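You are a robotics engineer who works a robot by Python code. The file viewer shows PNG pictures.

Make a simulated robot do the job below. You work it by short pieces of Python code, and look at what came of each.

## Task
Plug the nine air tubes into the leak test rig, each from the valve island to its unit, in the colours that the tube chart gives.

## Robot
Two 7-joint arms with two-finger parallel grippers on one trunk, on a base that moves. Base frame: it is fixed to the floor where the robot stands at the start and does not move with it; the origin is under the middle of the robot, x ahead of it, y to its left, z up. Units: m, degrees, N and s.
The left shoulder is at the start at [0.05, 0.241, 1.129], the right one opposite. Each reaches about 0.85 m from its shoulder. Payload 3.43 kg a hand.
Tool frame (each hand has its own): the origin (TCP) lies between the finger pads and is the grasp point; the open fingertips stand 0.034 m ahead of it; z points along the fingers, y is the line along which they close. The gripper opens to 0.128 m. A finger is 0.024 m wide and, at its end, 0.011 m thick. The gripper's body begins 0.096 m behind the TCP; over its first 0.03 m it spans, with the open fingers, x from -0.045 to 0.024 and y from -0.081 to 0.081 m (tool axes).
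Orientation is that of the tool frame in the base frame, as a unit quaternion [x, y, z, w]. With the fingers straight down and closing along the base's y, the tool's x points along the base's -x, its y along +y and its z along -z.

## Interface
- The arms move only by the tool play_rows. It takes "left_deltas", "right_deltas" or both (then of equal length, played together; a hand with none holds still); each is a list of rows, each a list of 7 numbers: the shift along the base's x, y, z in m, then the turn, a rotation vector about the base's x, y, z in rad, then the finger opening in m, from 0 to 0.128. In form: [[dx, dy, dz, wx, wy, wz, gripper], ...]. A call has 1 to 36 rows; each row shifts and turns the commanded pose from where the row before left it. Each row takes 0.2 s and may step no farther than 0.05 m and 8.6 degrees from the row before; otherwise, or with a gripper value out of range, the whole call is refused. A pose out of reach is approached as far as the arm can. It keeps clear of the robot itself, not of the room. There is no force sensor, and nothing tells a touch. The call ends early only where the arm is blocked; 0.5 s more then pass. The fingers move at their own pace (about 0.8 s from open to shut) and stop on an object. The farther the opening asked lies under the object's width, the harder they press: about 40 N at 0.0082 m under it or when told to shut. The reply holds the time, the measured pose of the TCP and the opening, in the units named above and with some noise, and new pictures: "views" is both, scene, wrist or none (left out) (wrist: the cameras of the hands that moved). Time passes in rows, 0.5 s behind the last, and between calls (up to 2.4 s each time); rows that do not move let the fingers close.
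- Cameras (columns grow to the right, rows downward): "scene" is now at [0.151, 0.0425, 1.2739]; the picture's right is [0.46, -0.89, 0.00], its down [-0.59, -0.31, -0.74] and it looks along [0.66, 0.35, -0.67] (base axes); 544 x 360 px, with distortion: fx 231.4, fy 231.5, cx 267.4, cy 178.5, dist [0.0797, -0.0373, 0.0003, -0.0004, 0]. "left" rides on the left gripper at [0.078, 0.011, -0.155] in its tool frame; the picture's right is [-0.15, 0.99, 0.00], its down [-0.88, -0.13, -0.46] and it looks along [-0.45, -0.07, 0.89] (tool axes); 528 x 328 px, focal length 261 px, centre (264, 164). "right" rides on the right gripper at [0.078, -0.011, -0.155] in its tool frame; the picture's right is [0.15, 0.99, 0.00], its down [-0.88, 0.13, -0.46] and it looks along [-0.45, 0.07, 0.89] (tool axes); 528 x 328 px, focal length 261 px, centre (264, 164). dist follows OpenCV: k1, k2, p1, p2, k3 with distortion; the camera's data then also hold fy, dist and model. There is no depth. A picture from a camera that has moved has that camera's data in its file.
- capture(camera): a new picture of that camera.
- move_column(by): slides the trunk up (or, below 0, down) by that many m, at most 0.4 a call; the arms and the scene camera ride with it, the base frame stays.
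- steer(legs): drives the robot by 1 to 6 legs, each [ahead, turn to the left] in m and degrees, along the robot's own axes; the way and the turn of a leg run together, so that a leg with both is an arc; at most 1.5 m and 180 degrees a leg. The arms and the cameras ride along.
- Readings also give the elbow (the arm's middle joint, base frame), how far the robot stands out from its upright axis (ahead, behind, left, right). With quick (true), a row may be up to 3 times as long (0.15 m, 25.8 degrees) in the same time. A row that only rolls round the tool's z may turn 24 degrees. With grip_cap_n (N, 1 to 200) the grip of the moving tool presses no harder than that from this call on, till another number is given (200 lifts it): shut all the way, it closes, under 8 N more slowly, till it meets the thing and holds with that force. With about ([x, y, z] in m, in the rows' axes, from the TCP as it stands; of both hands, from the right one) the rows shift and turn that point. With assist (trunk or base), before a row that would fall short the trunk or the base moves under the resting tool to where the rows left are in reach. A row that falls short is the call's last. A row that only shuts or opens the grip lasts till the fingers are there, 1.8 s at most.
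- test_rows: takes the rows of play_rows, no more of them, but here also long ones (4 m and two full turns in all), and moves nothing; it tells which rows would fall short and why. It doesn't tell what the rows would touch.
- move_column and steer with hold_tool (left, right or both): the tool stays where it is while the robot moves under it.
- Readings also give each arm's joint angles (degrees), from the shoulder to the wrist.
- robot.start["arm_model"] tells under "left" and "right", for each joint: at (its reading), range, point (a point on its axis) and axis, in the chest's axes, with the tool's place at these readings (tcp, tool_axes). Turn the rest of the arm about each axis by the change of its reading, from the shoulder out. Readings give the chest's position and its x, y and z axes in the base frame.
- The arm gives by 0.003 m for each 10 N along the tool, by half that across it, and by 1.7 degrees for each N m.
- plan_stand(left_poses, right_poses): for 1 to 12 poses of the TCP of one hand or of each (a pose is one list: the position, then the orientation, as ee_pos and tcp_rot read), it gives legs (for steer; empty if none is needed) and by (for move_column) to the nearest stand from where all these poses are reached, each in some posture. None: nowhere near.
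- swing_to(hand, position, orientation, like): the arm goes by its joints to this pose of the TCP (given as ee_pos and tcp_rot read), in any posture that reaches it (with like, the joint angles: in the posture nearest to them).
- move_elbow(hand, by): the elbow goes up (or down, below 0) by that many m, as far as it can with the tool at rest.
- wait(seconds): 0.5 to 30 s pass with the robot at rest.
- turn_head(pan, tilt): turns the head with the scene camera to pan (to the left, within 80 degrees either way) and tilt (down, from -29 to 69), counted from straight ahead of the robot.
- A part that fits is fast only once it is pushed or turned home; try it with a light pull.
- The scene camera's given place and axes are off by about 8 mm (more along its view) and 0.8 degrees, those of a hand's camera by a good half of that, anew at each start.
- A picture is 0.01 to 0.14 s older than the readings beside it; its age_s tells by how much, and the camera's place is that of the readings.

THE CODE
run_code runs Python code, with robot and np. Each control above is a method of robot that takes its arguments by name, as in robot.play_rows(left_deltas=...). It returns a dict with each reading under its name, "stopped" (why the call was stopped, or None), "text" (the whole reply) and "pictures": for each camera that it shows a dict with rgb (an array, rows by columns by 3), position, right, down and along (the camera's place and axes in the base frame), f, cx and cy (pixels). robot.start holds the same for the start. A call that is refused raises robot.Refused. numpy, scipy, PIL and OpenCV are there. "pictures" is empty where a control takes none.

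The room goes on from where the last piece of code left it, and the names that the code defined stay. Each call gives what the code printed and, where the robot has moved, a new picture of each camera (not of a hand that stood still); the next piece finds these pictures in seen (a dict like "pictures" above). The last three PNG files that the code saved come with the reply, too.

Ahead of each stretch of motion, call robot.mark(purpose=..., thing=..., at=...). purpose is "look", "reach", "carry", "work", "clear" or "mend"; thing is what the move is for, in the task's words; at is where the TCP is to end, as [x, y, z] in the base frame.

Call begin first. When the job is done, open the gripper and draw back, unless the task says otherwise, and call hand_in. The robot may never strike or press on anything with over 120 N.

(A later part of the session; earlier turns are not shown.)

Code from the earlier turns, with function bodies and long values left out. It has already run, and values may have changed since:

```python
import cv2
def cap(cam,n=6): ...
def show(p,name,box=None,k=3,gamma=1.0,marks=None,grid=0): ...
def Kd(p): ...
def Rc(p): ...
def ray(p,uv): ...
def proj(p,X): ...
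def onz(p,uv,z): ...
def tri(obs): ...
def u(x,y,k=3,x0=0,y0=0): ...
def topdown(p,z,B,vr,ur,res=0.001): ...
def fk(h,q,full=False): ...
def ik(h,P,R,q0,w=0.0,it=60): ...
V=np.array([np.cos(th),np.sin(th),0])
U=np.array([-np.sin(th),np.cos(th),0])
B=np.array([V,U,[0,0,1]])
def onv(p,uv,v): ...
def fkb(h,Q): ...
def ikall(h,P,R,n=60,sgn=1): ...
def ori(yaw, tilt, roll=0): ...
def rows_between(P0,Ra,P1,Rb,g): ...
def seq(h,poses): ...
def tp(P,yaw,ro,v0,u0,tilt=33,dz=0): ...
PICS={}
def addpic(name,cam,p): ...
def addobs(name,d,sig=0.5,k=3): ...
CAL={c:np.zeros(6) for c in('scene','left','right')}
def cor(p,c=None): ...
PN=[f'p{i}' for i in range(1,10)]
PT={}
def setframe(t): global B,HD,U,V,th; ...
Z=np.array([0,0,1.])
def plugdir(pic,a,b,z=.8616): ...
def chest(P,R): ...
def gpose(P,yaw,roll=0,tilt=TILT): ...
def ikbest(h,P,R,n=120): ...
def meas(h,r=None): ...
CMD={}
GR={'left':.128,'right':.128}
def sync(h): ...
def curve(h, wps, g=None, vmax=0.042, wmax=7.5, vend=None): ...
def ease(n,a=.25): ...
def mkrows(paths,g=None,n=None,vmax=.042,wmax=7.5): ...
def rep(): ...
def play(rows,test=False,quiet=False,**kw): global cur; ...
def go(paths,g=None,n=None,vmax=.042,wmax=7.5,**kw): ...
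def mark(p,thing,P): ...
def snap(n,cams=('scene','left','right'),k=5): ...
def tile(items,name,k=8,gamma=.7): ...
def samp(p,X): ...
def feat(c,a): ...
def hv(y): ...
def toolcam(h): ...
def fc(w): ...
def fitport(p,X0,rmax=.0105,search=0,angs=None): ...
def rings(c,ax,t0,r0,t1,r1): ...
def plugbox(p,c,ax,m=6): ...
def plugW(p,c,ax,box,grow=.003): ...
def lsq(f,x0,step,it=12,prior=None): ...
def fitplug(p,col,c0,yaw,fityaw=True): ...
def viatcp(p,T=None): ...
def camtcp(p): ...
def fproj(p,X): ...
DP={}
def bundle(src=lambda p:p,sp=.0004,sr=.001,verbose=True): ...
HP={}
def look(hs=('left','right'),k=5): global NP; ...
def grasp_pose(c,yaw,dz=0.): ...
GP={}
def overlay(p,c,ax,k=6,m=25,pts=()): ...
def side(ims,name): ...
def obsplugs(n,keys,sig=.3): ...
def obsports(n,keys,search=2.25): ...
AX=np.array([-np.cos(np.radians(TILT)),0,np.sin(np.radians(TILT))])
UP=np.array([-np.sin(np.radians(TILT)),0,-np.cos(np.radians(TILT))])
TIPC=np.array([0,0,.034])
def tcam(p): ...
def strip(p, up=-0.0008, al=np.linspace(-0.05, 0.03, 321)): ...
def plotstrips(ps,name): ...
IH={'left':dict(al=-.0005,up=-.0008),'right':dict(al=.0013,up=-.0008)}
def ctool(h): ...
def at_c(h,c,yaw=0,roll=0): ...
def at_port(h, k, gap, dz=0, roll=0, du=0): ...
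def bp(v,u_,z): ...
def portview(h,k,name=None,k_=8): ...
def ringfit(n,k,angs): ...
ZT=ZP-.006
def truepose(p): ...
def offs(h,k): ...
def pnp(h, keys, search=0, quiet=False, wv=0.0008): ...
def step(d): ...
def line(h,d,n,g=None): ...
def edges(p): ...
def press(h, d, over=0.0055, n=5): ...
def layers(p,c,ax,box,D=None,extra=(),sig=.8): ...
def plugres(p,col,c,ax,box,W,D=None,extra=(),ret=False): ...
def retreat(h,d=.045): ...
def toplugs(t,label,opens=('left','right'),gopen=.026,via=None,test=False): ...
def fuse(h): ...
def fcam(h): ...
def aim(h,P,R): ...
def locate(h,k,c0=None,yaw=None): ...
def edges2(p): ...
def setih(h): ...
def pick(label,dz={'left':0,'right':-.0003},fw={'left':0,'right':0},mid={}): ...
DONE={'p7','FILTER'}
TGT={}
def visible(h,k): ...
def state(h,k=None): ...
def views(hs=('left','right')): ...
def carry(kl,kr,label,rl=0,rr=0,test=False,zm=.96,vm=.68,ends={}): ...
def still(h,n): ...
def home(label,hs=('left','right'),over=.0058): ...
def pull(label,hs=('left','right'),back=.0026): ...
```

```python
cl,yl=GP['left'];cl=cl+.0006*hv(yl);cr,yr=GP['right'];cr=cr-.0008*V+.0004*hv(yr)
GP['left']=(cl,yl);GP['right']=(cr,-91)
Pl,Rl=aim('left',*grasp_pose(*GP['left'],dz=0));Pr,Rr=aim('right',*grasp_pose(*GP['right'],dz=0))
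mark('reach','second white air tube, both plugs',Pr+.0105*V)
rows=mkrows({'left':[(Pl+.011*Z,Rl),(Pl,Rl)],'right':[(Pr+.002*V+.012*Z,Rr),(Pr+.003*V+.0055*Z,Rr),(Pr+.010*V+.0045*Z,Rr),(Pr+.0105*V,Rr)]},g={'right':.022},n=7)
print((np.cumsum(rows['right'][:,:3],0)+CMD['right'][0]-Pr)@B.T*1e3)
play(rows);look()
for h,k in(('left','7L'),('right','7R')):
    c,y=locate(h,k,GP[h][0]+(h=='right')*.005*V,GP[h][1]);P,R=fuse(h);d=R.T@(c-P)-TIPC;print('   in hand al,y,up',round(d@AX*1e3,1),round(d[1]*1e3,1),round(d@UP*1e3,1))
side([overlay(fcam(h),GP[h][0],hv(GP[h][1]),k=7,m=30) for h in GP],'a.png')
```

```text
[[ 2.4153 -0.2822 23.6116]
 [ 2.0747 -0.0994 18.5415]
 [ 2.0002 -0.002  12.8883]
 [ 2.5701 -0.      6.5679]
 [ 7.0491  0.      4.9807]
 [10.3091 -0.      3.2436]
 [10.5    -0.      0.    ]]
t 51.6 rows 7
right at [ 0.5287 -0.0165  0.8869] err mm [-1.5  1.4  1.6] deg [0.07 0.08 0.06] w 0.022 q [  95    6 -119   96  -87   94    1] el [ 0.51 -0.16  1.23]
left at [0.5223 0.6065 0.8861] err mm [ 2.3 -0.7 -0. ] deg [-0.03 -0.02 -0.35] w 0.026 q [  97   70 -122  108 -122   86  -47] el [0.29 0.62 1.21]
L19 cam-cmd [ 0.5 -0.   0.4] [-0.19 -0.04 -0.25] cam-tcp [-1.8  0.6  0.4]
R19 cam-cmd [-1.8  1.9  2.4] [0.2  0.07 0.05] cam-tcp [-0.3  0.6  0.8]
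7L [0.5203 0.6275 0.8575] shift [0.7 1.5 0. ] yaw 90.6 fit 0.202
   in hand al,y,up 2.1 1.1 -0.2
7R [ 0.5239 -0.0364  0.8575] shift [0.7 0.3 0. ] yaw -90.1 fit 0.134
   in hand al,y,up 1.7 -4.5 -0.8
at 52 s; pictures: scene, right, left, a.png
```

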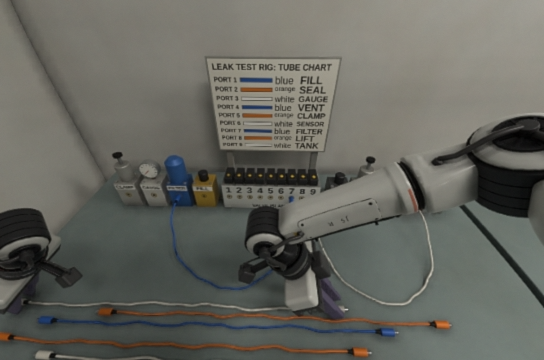

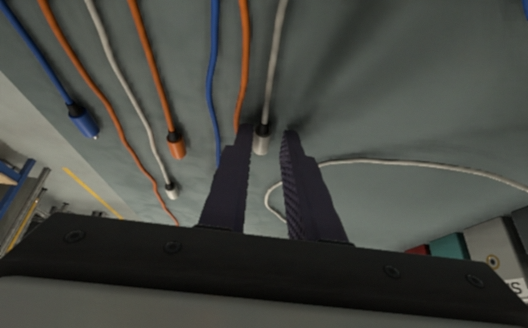

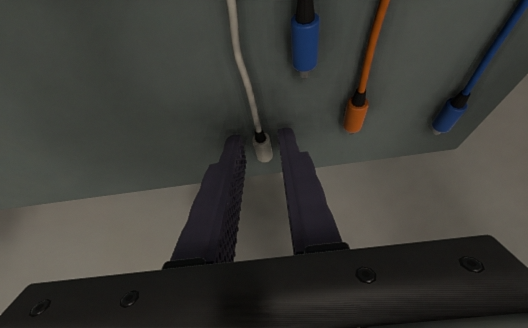

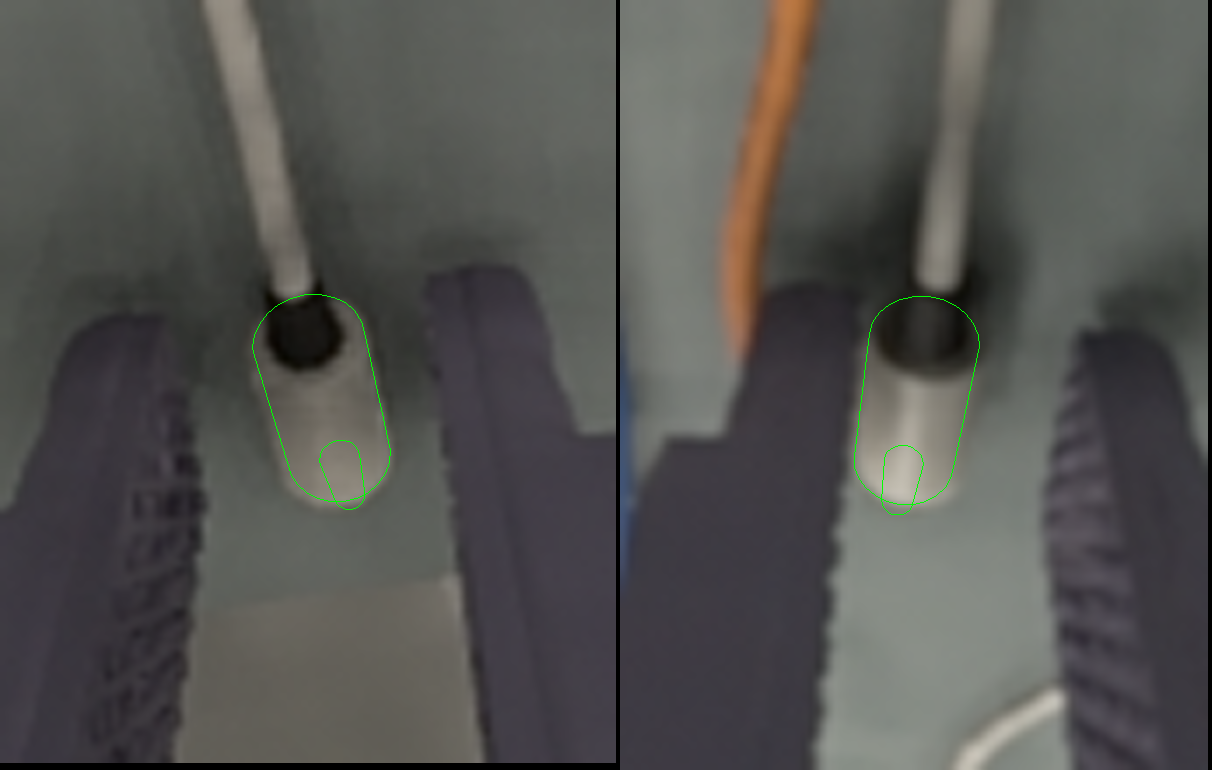

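```python
play({'left':[np.r_[hv(90)*.0014,0,0,0,0],np.zeros(7)],'right':[np.r_[hv(-90)*.0007,0,0,0,0],np.zeros(7)]});look()
UP0={'left':-.0007,'right':-.0006}
for h in GP:
    setih(h);P,R=fuse(h);GP[h]=(P+R@ctool(h),GP[h][1])
side([show(HP[h],None,(225,105,305,185),8,.7,grid=10) for h in GP],'a.png');plotstrips([HP['left'],HP['right']],'b.png')
carry('GAUGE','p3','',test=True)
```

```text
t 52.4 rows 2
right at [ 0.5297 -0.0179  0.8868] err mm [-0.5  0.6  1.5] deg [0.07 0.08 0.06] w 0.0113 q [  95    6 -119   96  -87   94    0] el [ 0.51 -0.15  1.23]
left at [0.5208 0.6077 0.8859] err mm [ 0.8 -0.9 -0.2] deg [-0.03 -0.02 -0.35] w 0.0112 q [  97   70 -122  108 -122   86  -48] el [0.29 0.62 1.21]
L20 cam-cmd [-0.3 -0.6  0.6] [-0.17  0.06 -0.25] cam-tcp [-1.1  0.3  0.8]
R20 cam-cmd [0.6 0.7 2.1] [0.16 0.13 0.06] cam-tcp [1.1 0.1 0.6]
left boot edge -25.0 al 2.9 w 0.0112
right boot edge -27.0 al 0.7 w 0.0113
hand spacing [0.62 0.62 0.61 0.58 0.55 0.52 0.49 0.46 0.42 0.38 0.35 0.31 0.3  0.29 0.29 0.29]
every row is in reach
at 52 s; pictures: scene, right, left, a.png, b.png
```

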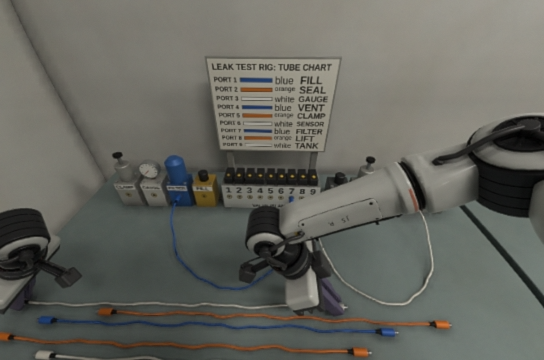

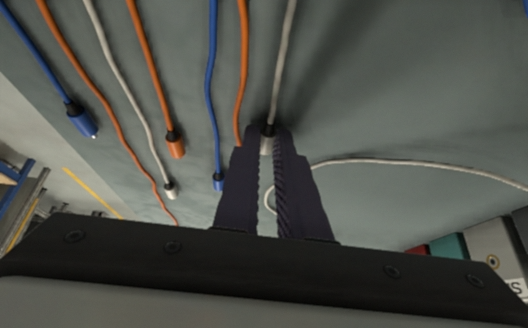

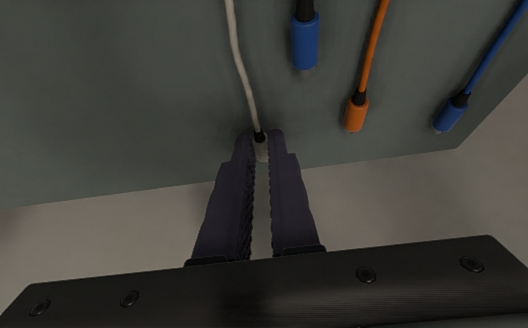

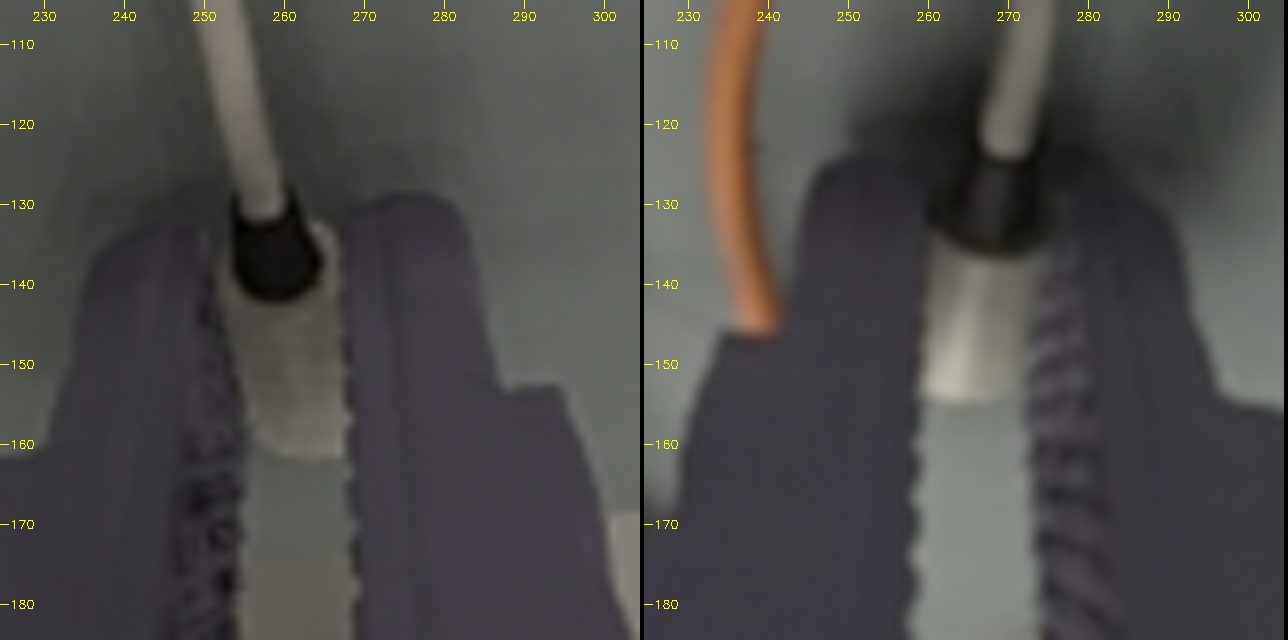

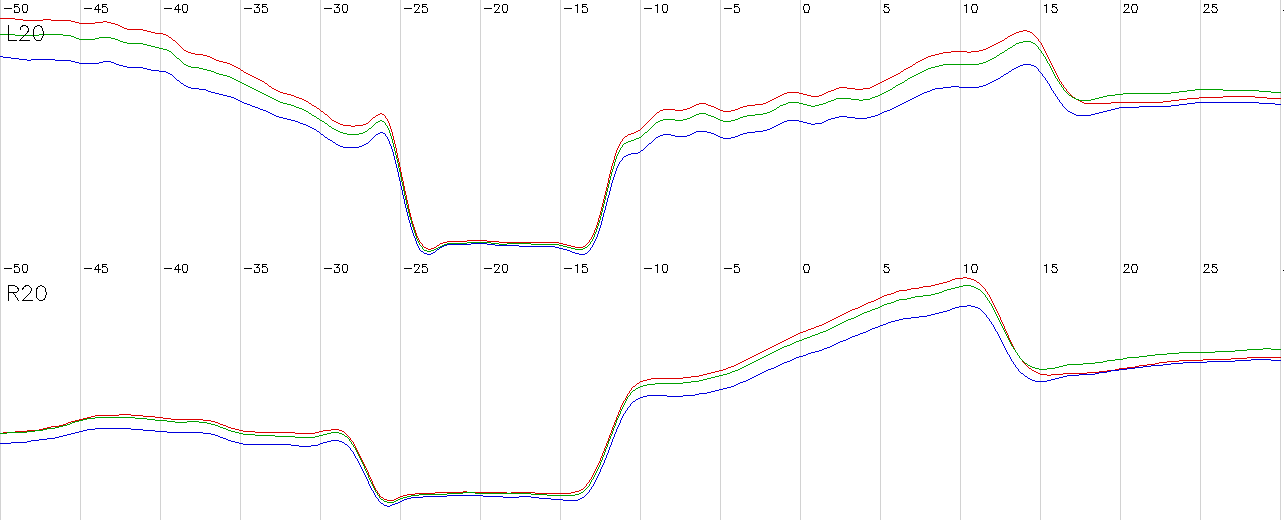

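```python
IH['left']=dict(al=.0022,up=-.0003)
carry('GAUGE','p3','white air tube to port 3 and GAUGE',vm=.69)
```

```text
hand spacing [0.62 0.62 0.61 0.59 0.56 0.52 0.49 0.46 0.42 0.38 0.35 0.31 0.3  0.29 0.29 0.29]
t 56.1 rows 16
right at [0.7698 0.1696 0.9293] err mm [ 2.1 -1.7  2. ] deg [ 0.22 -0.13 -0.07] w 0.0113 q [  94   -7 -115   60 -107   60 -100] el [ 0.5  -0.08  1.23]
left at [0.766  0.4594 0.9276] err mm [-0.3 -0.   0.6] deg [-0.03 -0.09 -0.03] w 0.0112 q [  96   52 -114   83 -105   43 -141] el [0.37 0.57 1.22]
L21 cam-cmd [0.6 0.2 2.1] [-0.07 -0.09 -0.21] cam-tcp [0.9 0.2 1.6]
R21 cam-cmd [ 1.7 -0.6  2.3] [ 0.16 -0.19  0.02] cam-tcp [-0.4  1.1  0.2]
left GAUGE 3 seen; port - body front [13.2 -1.2  0.2] axis [-0.15  0.07] true-cmd [ 1.7  1.3 -0.3] boot edge -24.0
right p3 5 seen; port - body front [12.9  0.4 -1. ] axis [-0.03  0.15] true-cmd [ 2.  -0.5  0.9] boot edge -27.8
at 56 s; pictures: scene, right, left, a.png, b.png
```

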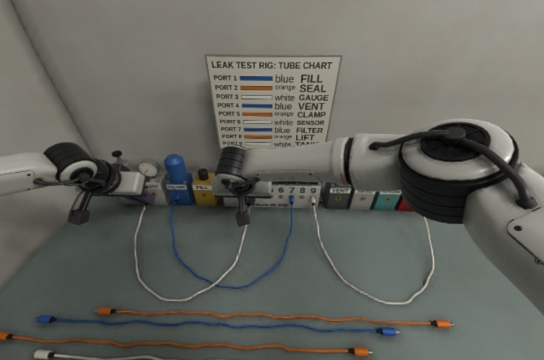

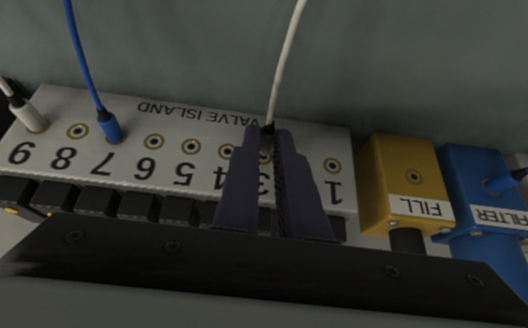

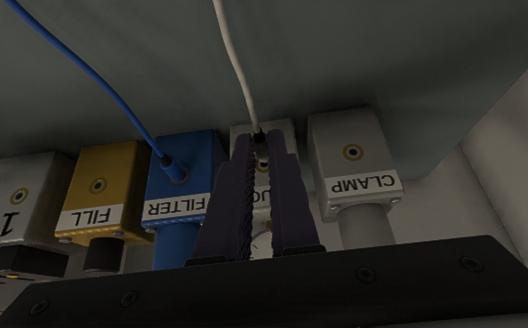

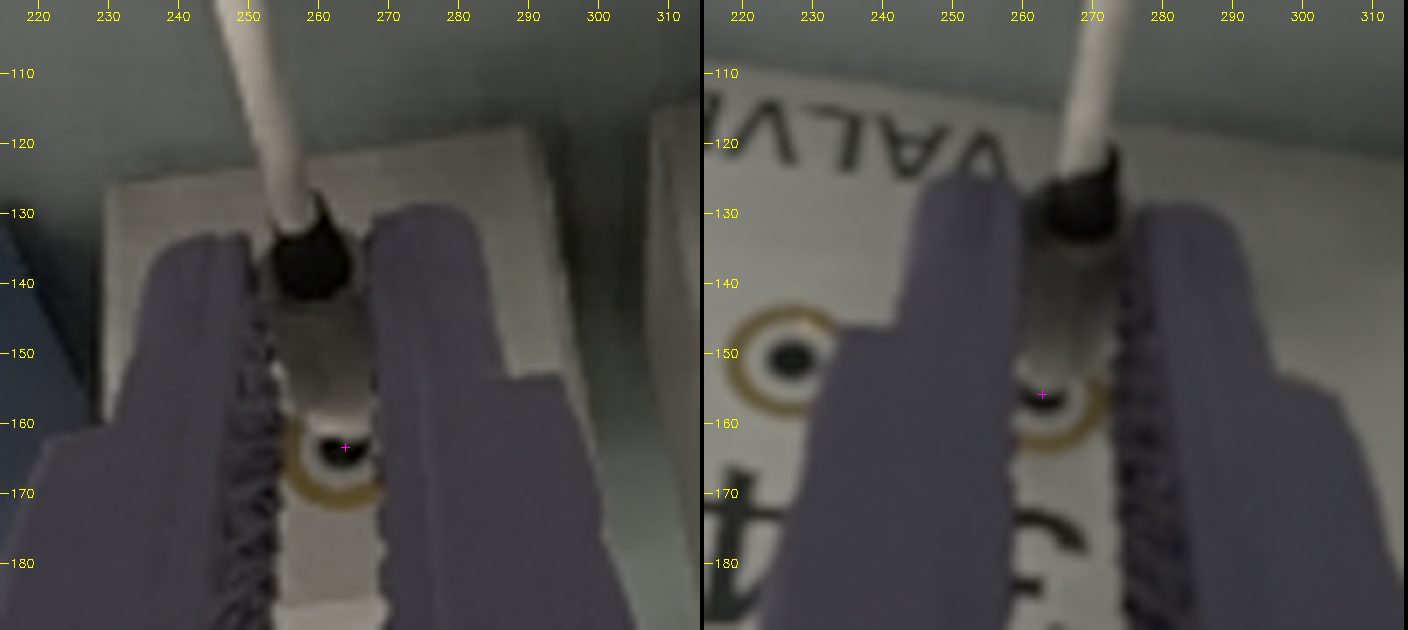

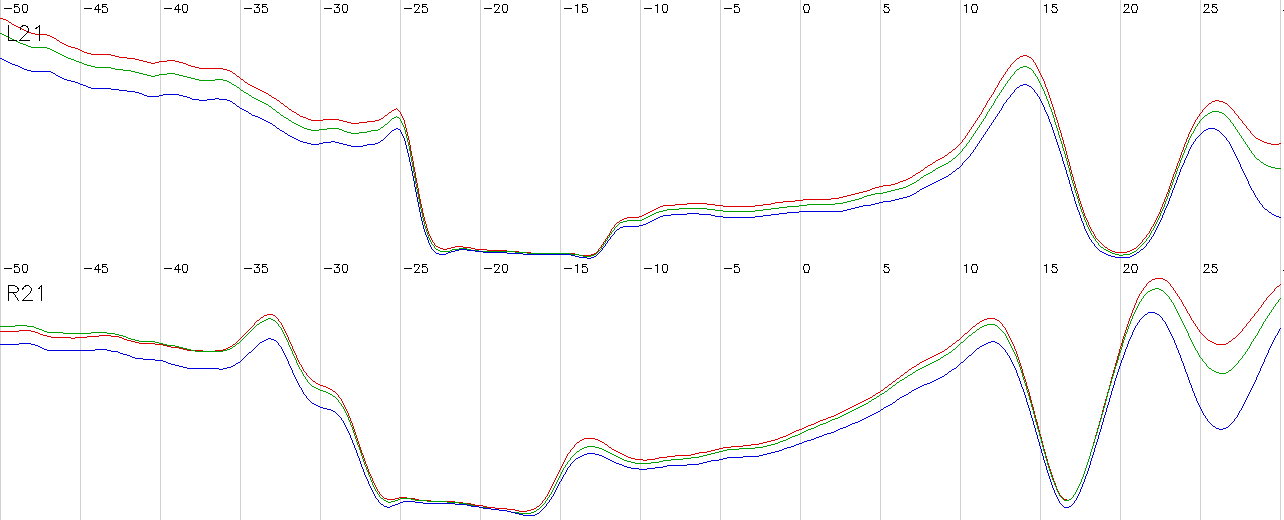

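```python
home('white air tube into port 3 and GAUGE')
```

```text
t 57.5 rows 6
right at [0.7844 0.1711 0.9289] err mm [-4.  -0.6  1.5] deg [ 0.04  0.74 -0.28] w 0.0113 q [  93   -9 -114   52 -104   60 -106] el [ 0.5  -0.07  1.21]
left at [0.7808 0.4592 0.9269] err mm [-6.2  1.  -1.5] deg [0.07 0.84 0.08] w 0.0112 q [  95   48 -113   77 -101   44 -145] el [0.39 0.56 1.22]
L22 cam-cmd [-6.3  0.8 -0.6] [0.11 0.93 0.06] cam-tcp [-0.1 -0.2  1. ]
R22 cam-cmd [-6.6 -0.6  2.2] [-0.02  0.69 -0.22] cam-tcp [-2.6  0.1  0.8]
left GAUGE 2 seen; port - body front [-0.6  0.1 -0.2] axis [ 0.08 -0.89] true-cmd [-4.7  1.  -0.8] boot edge -25.0
right p3 5 seen; port - body front [-0.7 -0.1 -1.5] axis [-0.26 -0.68] true-cmd [-4.7 -0.2  1.7] boot edge -26.3
at 58 s; pictures: scene, right, left, a.png, b.png
```

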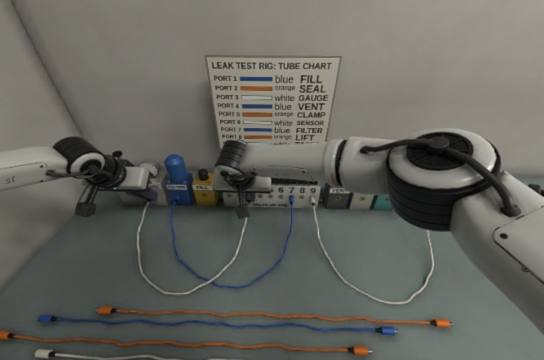

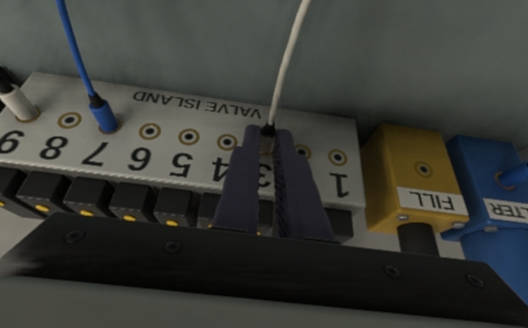

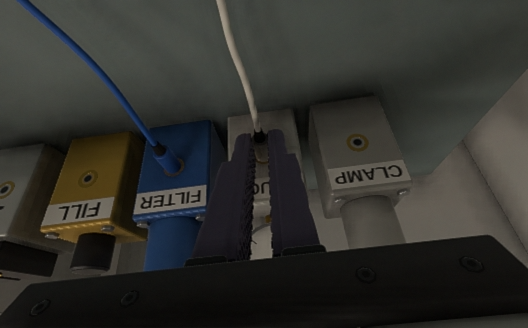

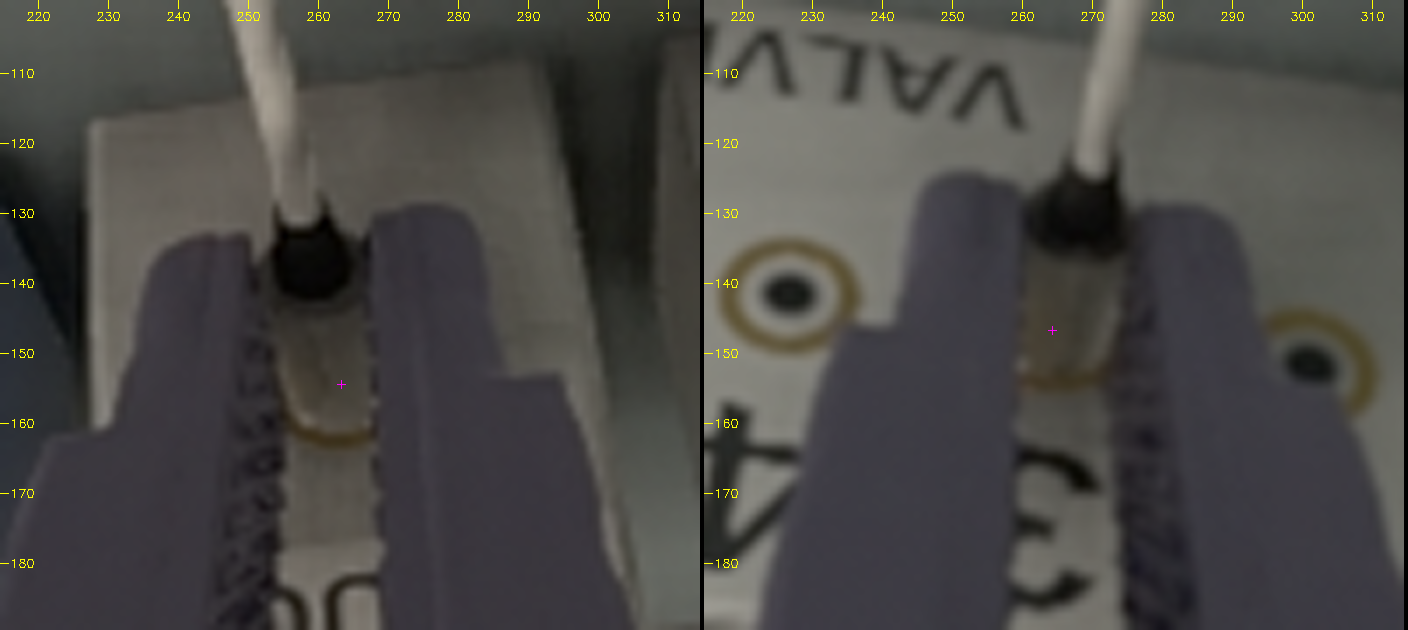

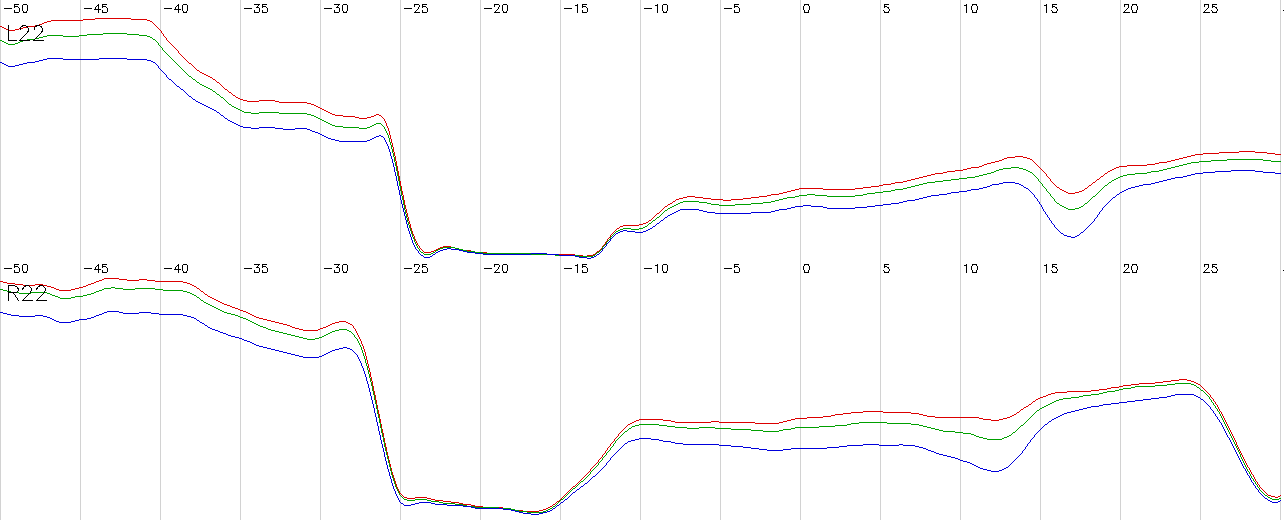

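```python
pull('light pull on the white plugs in port 3 and GAUGE',back=.003)
def seated(p,k,col):
    c=PT[k]-V*.012;box=plugbox(p,c,V);W=plugW(p,c,V,box)
    def f(x):
        ax=V+x[1]*U+x[2]*Z;ax/=np.linalg.norm(ax);return np.r_[plugres(p,col,PT[k]-V*x[0]-ax*.012,ax,box,W),x[1:]*.3]
    x,e=lsq(f,[0,0,0],[.0003,.015,.015]);print(k,'gap mm',round(x[0]*1e3,1),'yaw,pitch',np.degrees(x[1:]).round(1),'fit',round(e,3));return overlay(p,c,V,k=7,m=8)
pr=cor(PICS['R21'],CAL['right']+DP['R21']);pl=cor(PICS['L21'],CAL['left']+DP['L21'])
side([seated(pr,'p9','w'),seated(pr,'p7','b'),seated(pl,'FILTER','b')],'c.png')
```

```text
t 58.3 rows 2
right at [0.782  0.1721 0.9285] err mm [1.3 0.4 2.3] deg [ 0.1  -0.59 -0.33] w 0.0113 q [  93   -8 -115   55 -107   59 -102] el [ 0.5  -0.07  1.22]
left at [0.7798 0.4579 0.9268] err mm [ 0.5 -0.4 -0.4] deg [ 0.09 -0.    0.01] w 0.0112 q [  95   49 -113   79 -103   43 -143] el [0.39 0.56 1.22]
L23 cam-cmd [0.8 0.9 0.5] [ 0.19  0.07 -0.01] cam-tcp [0.3 1.3 1. ]
R23 cam-cmd [1.7 0.1 2.5] [ 0.25 -0.58 -0.06] cam-tcp [ 0.4 -0.3  0.3]
left GAUGE 2 seen; port - body front [-0.6  0.1 -0. ] axis [ 0.08 -0.04] true-cmd [ 2.6  0.9 -0.2] boot edge -25.0
right p3 5 seen; port - body front [-0.7 -0.  -1.4] axis [-0.15  0.59] true-cmd [ 2.3 -0.4  2.1] boot edge -26.3
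p9 gap mm 12.0 yaw,pitch [-17.9  -9. ] fit 0.111
p7 gap mm -0.2 yaw,pitch [0.3 2.5] fit 0.047
FILTER gap mm 12.2 yaw,pitch [-11.8 -13.1] fit 0.17
at 58 s; pictures: scene, a.png, b.png, c.png
```

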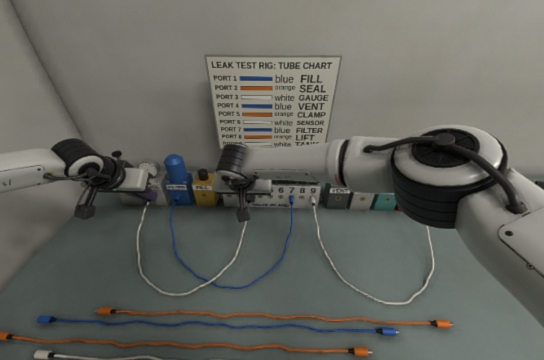

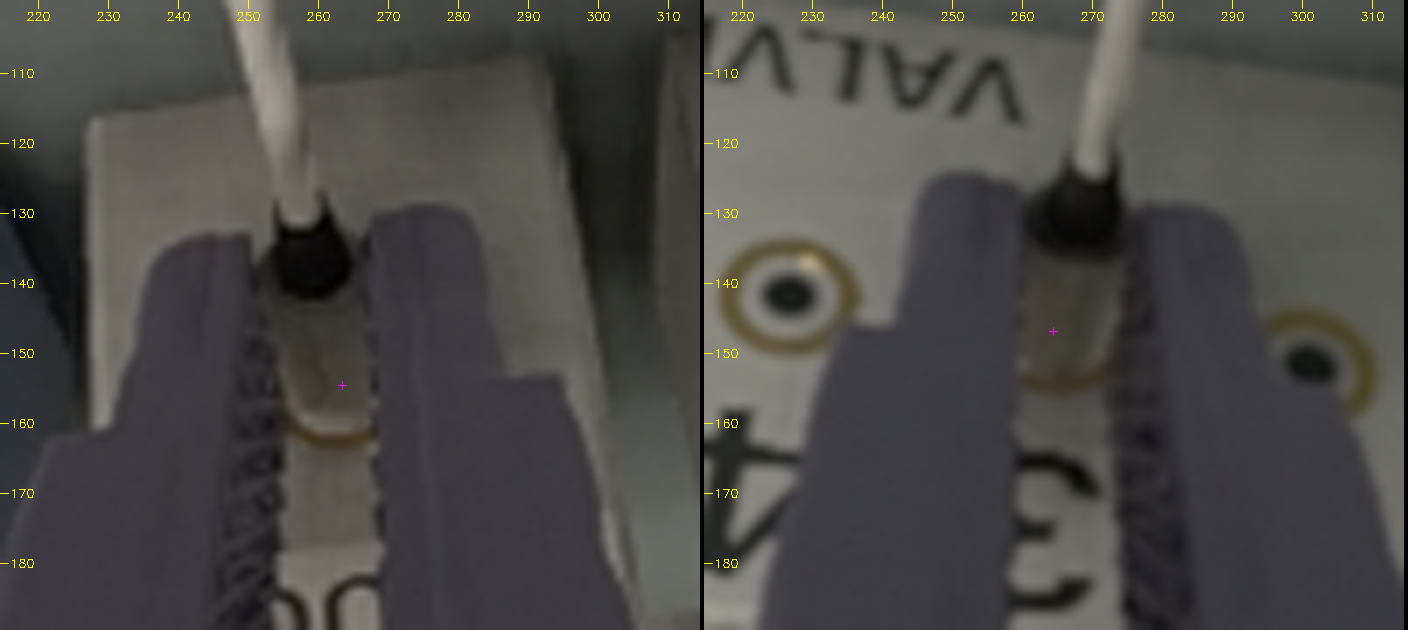

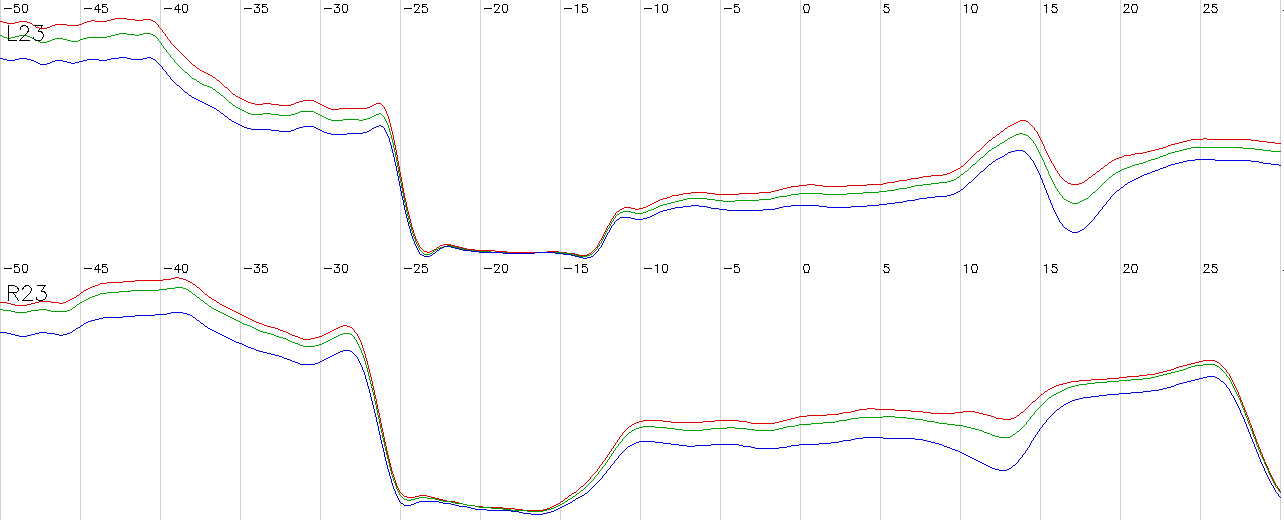

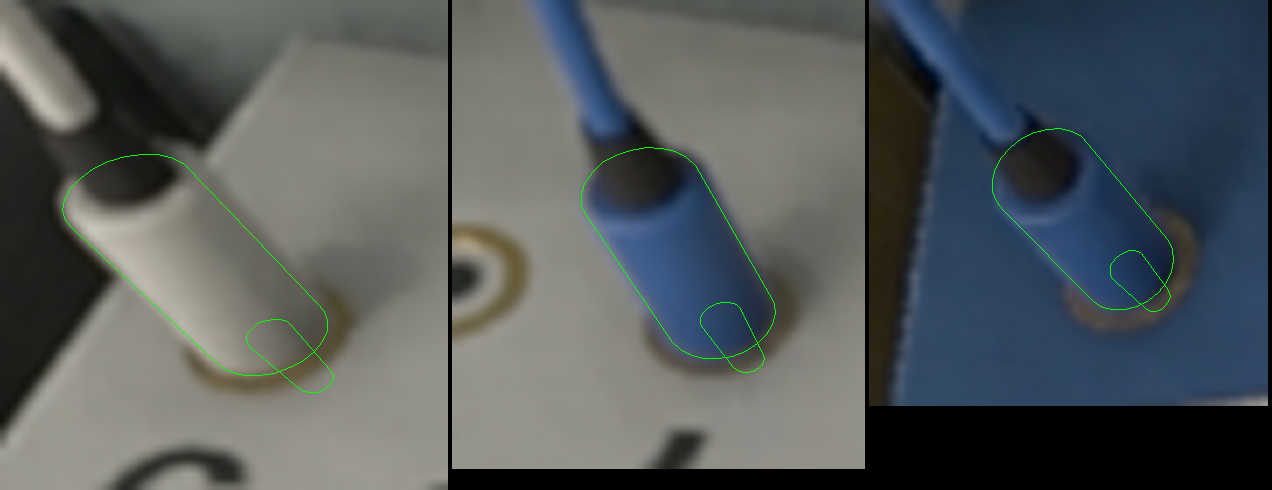

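```python
for ro in (0,6,12):
    P,R=at_port('right','p1',-.008,0,ro);a=retreat('right')
    print('p1 roll',ro,play(mkrows({'right':[a,at_port('right','p1',.02,0,ro),(P,R)]}),test=True),ikbest('right',*chest(P,R))[:2])
for ro in (0,-5):
    P,R=at_port('left','p8',-.008,0,ro);print('p8',ikbest('left',*chest(P,R))[:2])
```

```text
p1 roll 0 right hand would fall short: row 3, 4 (row 3: the arm would meet the robot's body; short by 0.011 m and 0.0 degrees; no clear posture reaches the last pose from here; it does with the base 0.1 m ahead and 0.0 to the left; it does with the tool turned by [12.0, -8.0, 6.0] degrees about the base axes; with assist the robot looks for a place from which the rows are in reach) (np.float64(-2.838165317219243), array([  80.3448,  -25.8382,  -89.9019,   22.2044, -125.3154,   64.2737, -120.9617]))
p1 roll 6 every row is in reach (np.float64(6.026431992682856), array([  79.9561,  -16.9736,  -89.3483,   36.599 , -125.6887,   63.0784, -113.8641]))
p1 roll 12 every row is in reach (np.float64(12.209994102346194), array([  79.7899,  -10.79  ,  -90.0949,   45.3557, -124.4849,   59.4106, -108.8284]))
p8 (np.float64(8.945058239556445), array([  79.9866,  -14.0549,  -89.7665,   43.249 , -127.5893,   67.2623, -117.667 ]))
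p8 (np.float64(13.491495036577692), array([  80.0545,   -9.5085,  -90.0969,   49.1007, -125.803 ,   64.1169, -114.4964]))
at 58 s; pictures: scene
```

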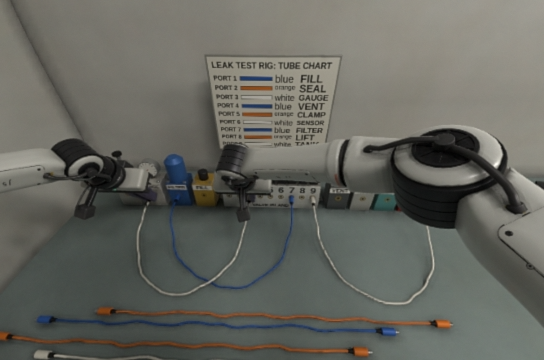

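```python
def press(h,d,over=.0055,n=5):
    w=np.cumsum(np.diff(ease(n)));tot=d@V+over;x=w*tot
    lat=np.minimum(1,x/max(d@V-.0105,.001))[:,None]*(d-V*(d@V));P=x[:,None]*V+lat+np.clip((x-d@V)/over,0,1)[:,None]*LIFTZ[h]*Z
    return [np.r_[q,0,0,0,GR[h]] for q in np.diff(np.vstack([np.zeros(3),P]),axis=0)]
LIFTZ={'left':.0012,'right':.0003}
def pull(label,hs=('left','right'),back=.003):
    d={h:V*(HP[h]['lag']@V-back)-LIFTZ[h]*Z for h in hs};h=hs[-1]
    mark('work',label,CMD[h][0]+d[h]);play({h:line(h,d[h],2) for h in hs});look(hs)
    for h in hs: state(h);DONE.add(TGT[h])
    views(hs)
def around(h,name=None):
    # top-down view about the located plug, plug axis to the right, 1 px = 0.1 mm
    c,y=GP[h];a=hv(y);n=V-a*(V@a);n/=np.linalg.norm(n);s=np.arange(-350,350)*1e-4;t=np.arange(400,-400,-1)*1e-4
    X=c+(ZT+.002-c[2])*Z+t[:,None,None]*n+s[None,:,None]*a;p=fcam(h);uv=fproj(p,X.reshape(-1,3)).reshape(800,700,2).astype(np.float32)
    im=(255*(cv2.remap(p['rgb'].astype(np.float32),uv[...,0],uv[...,1],cv2.INTER_CUBIC).clip(0,255)/255)**.7).astype(np.uint8)
    for v in range(-40,41,10): cv2.line(im,(0,400-v*10),(25,400-v*10),(255,255,0),1);cv2.putText(im,str(v),(28,404-v*10),0,.45,(255,255,0),1)
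    w=GR[h]/2*1e4
    for sg in(1,-1): cv2.rectangle(im,(350-135,int(400+sg*w)),(350-40,int(400+sg*(w+110))),(0,255,0),1)
    return im
toplugs(6,('white air tube','orange air tube, both plugs'),gopen=.022)
side([around(h) for h in GP],'b.png')
```

```text
t 63.4 rows 18
right at [ 0.5063 -0.2142  0.91  ] err mm [-0.3 -1.7 -1.6] deg [-0.13  0.08 -0.16] w 0.0225 q [ 106   42 -130  122 -101   92   -8] el [ 0.44 -0.34  1.27]
left at [0.5068 0.416  0.9121] err mm [-0.2  0.5  0.5] deg [ 0.15  0.08 -0.12] w 0.022 q [  94   44 -115  118 -108  101  -17] el [0.4  0.55 1.22]
L24 cam-cmd [ 1.  -0.3  1. ] [ 0.18  0.1  -0.19] cam-tcp [ 1.3 -0.9  0.4]
R24 cam-cmd [-2.  -1.9  0.9] [-0.12  0.03 -0.05] cam-tcp [-1.7 -0.2  2.5]
6L [0.5065 0.4337 0.8575] shift [-0.5 -1.1  0. ] yaw 89.8 fit 0.029
6R [ 0.5062 -0.2282  0.8575] shift [-0.4  3.6  0. ] yaw -90.3 fit 0.03
at 63 s; pictures: scene, right, left, a.png, b.png
```

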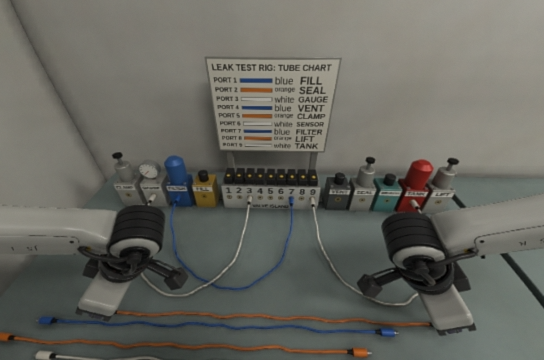

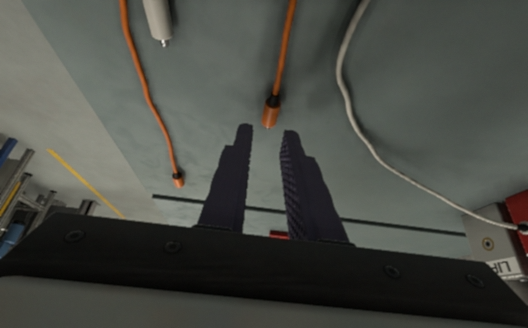

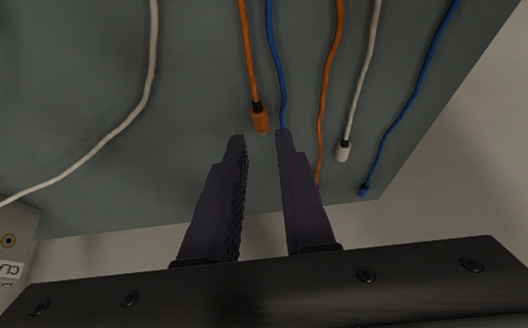

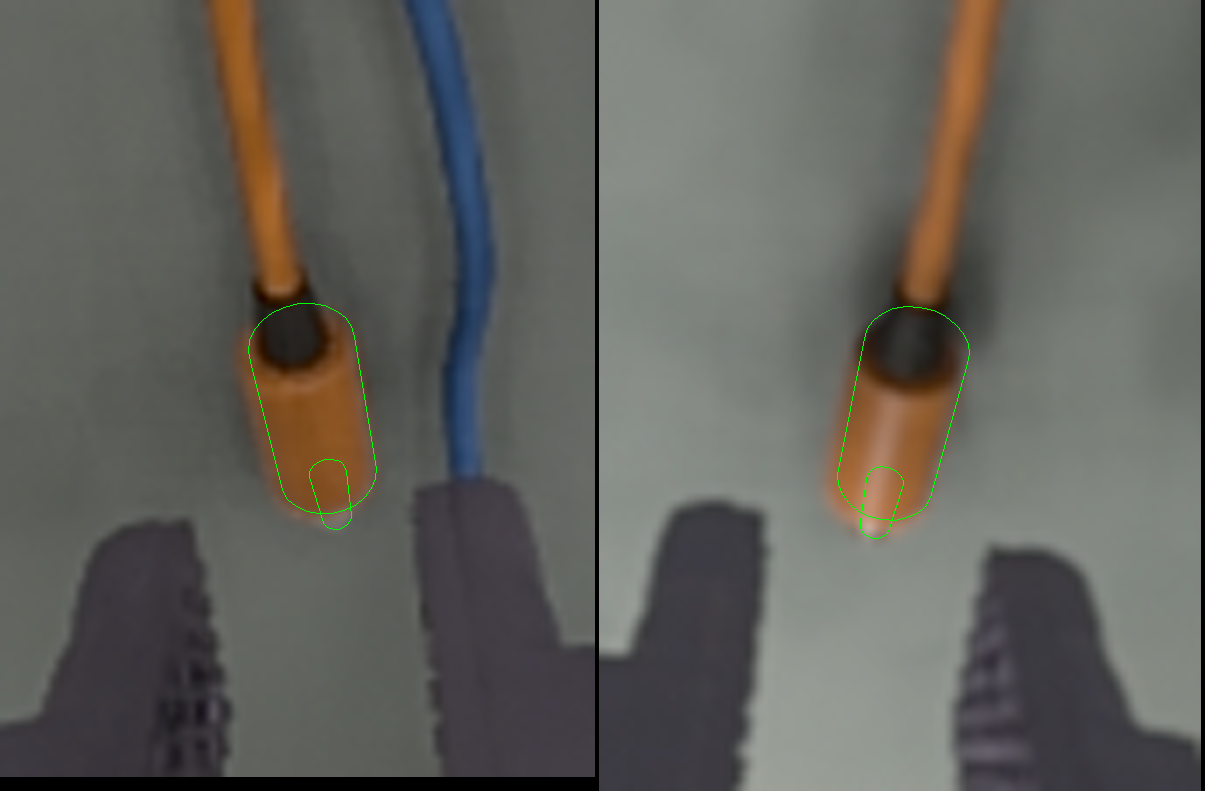

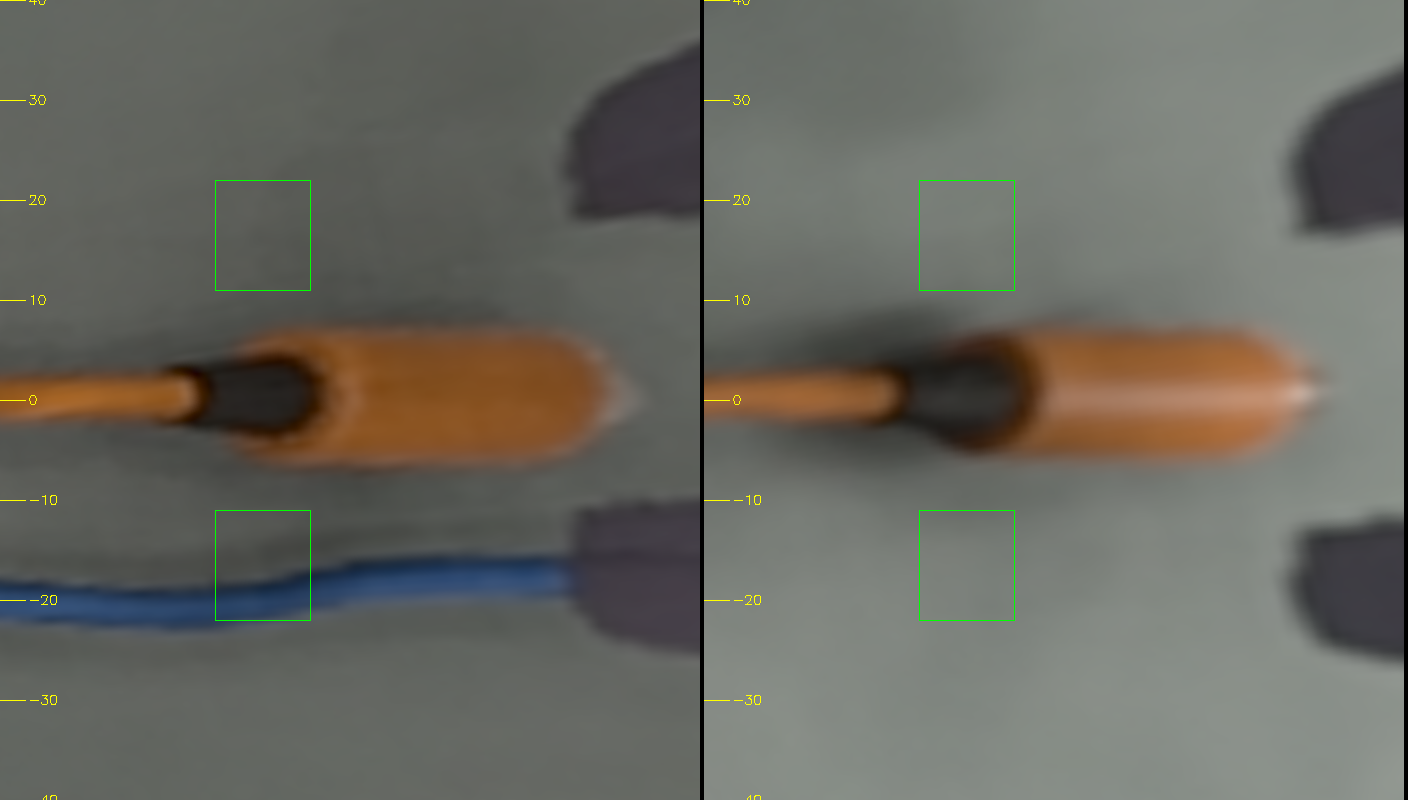

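```python
UP0={'left':-.0009,'right':-.0006}
def pick(label,nudge={},dz={'left':0,'right':-.0003},fw={'left':.0005,'right':0}):
    ps={}
    for h in GP:
        P,R=grasp_pose(*GP[h],dz=dz[h]);P,R=aim(h,P+fw[h]*hv(GP[h][1]),R);s=nudge.get(h,0)
        ps[h]=[(P+.011*Z,R),(P,R)] if s==0 else [(P+s*V+.011*Z,R),(P+s*V,R)] if s<=.0025 else [(P+.002*V+.012*Z,R),(P+.0025*V+.0058*Z,R),(P+(s-.0005)*V+.0045*Z,R),(P+s*V,R)]
    mark('reach',label,ps['right'][-1][0])
    rows=mkrows(ps,n=6 if max(list(nudge.values())+[0])>.0025 else 4);rows={h:np.vstack([rows[h],np.zeros(7)]) for h in rows};tx=play(rows,test=True)
    if 'every row' not in tx: print(tx);return
    play(rows);look()
    for h in GP: setih(h);P,R=fuse(h);GP[h]=(P+R@ctool(h),GP[h][1]);print('   plug z by hand',GP[h][0][2].round(4))
    side([show(HP[h],None,(225,105,305,185),8,.7,grid=10) for h in GP],'a.png');plotstrips([HP['left'],HP['right']],'b.png')
pick('orange air tube, both plugs',nudge={'left':.007})
```

```text
t 65.7 rows 7
right at [ 0.5063 -0.2068  0.8864] err mm [-0.9  0.6 -0.1] deg [-0.23  0.12  0.08] w 0.0109 q [ 100   41 -128  120 -104   92   -7] el [ 0.45 -0.33  1.24]
left at [0.514  0.4151 0.8871] err mm [1.  0.3 1.2] deg [-0.14  0.25  0.12] w 0.0117 q [  92   43 -117  116 -110   98  -17] el [0.41 0.54 1.21]
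L25 cam-cmd [-1.1  1.1  0.8] [-0.19  0.14 -0.07] cam-tcp [-2.   0.9 -0.4]
R25 cam-cmd [-0.9  1.5  1.3] [-0.19  0.14  0.25] cam-tcp [0.  0.9 1.4]
left boot edge -28.5 al -0.4 w 0.0117
   plug z by hand 0.8573
right boot edge -22.0 al 5.7 w 0.0109
   plug z by hand 0.8579
at 66 s; pictures: scene, right, left, a.png, b.png
```

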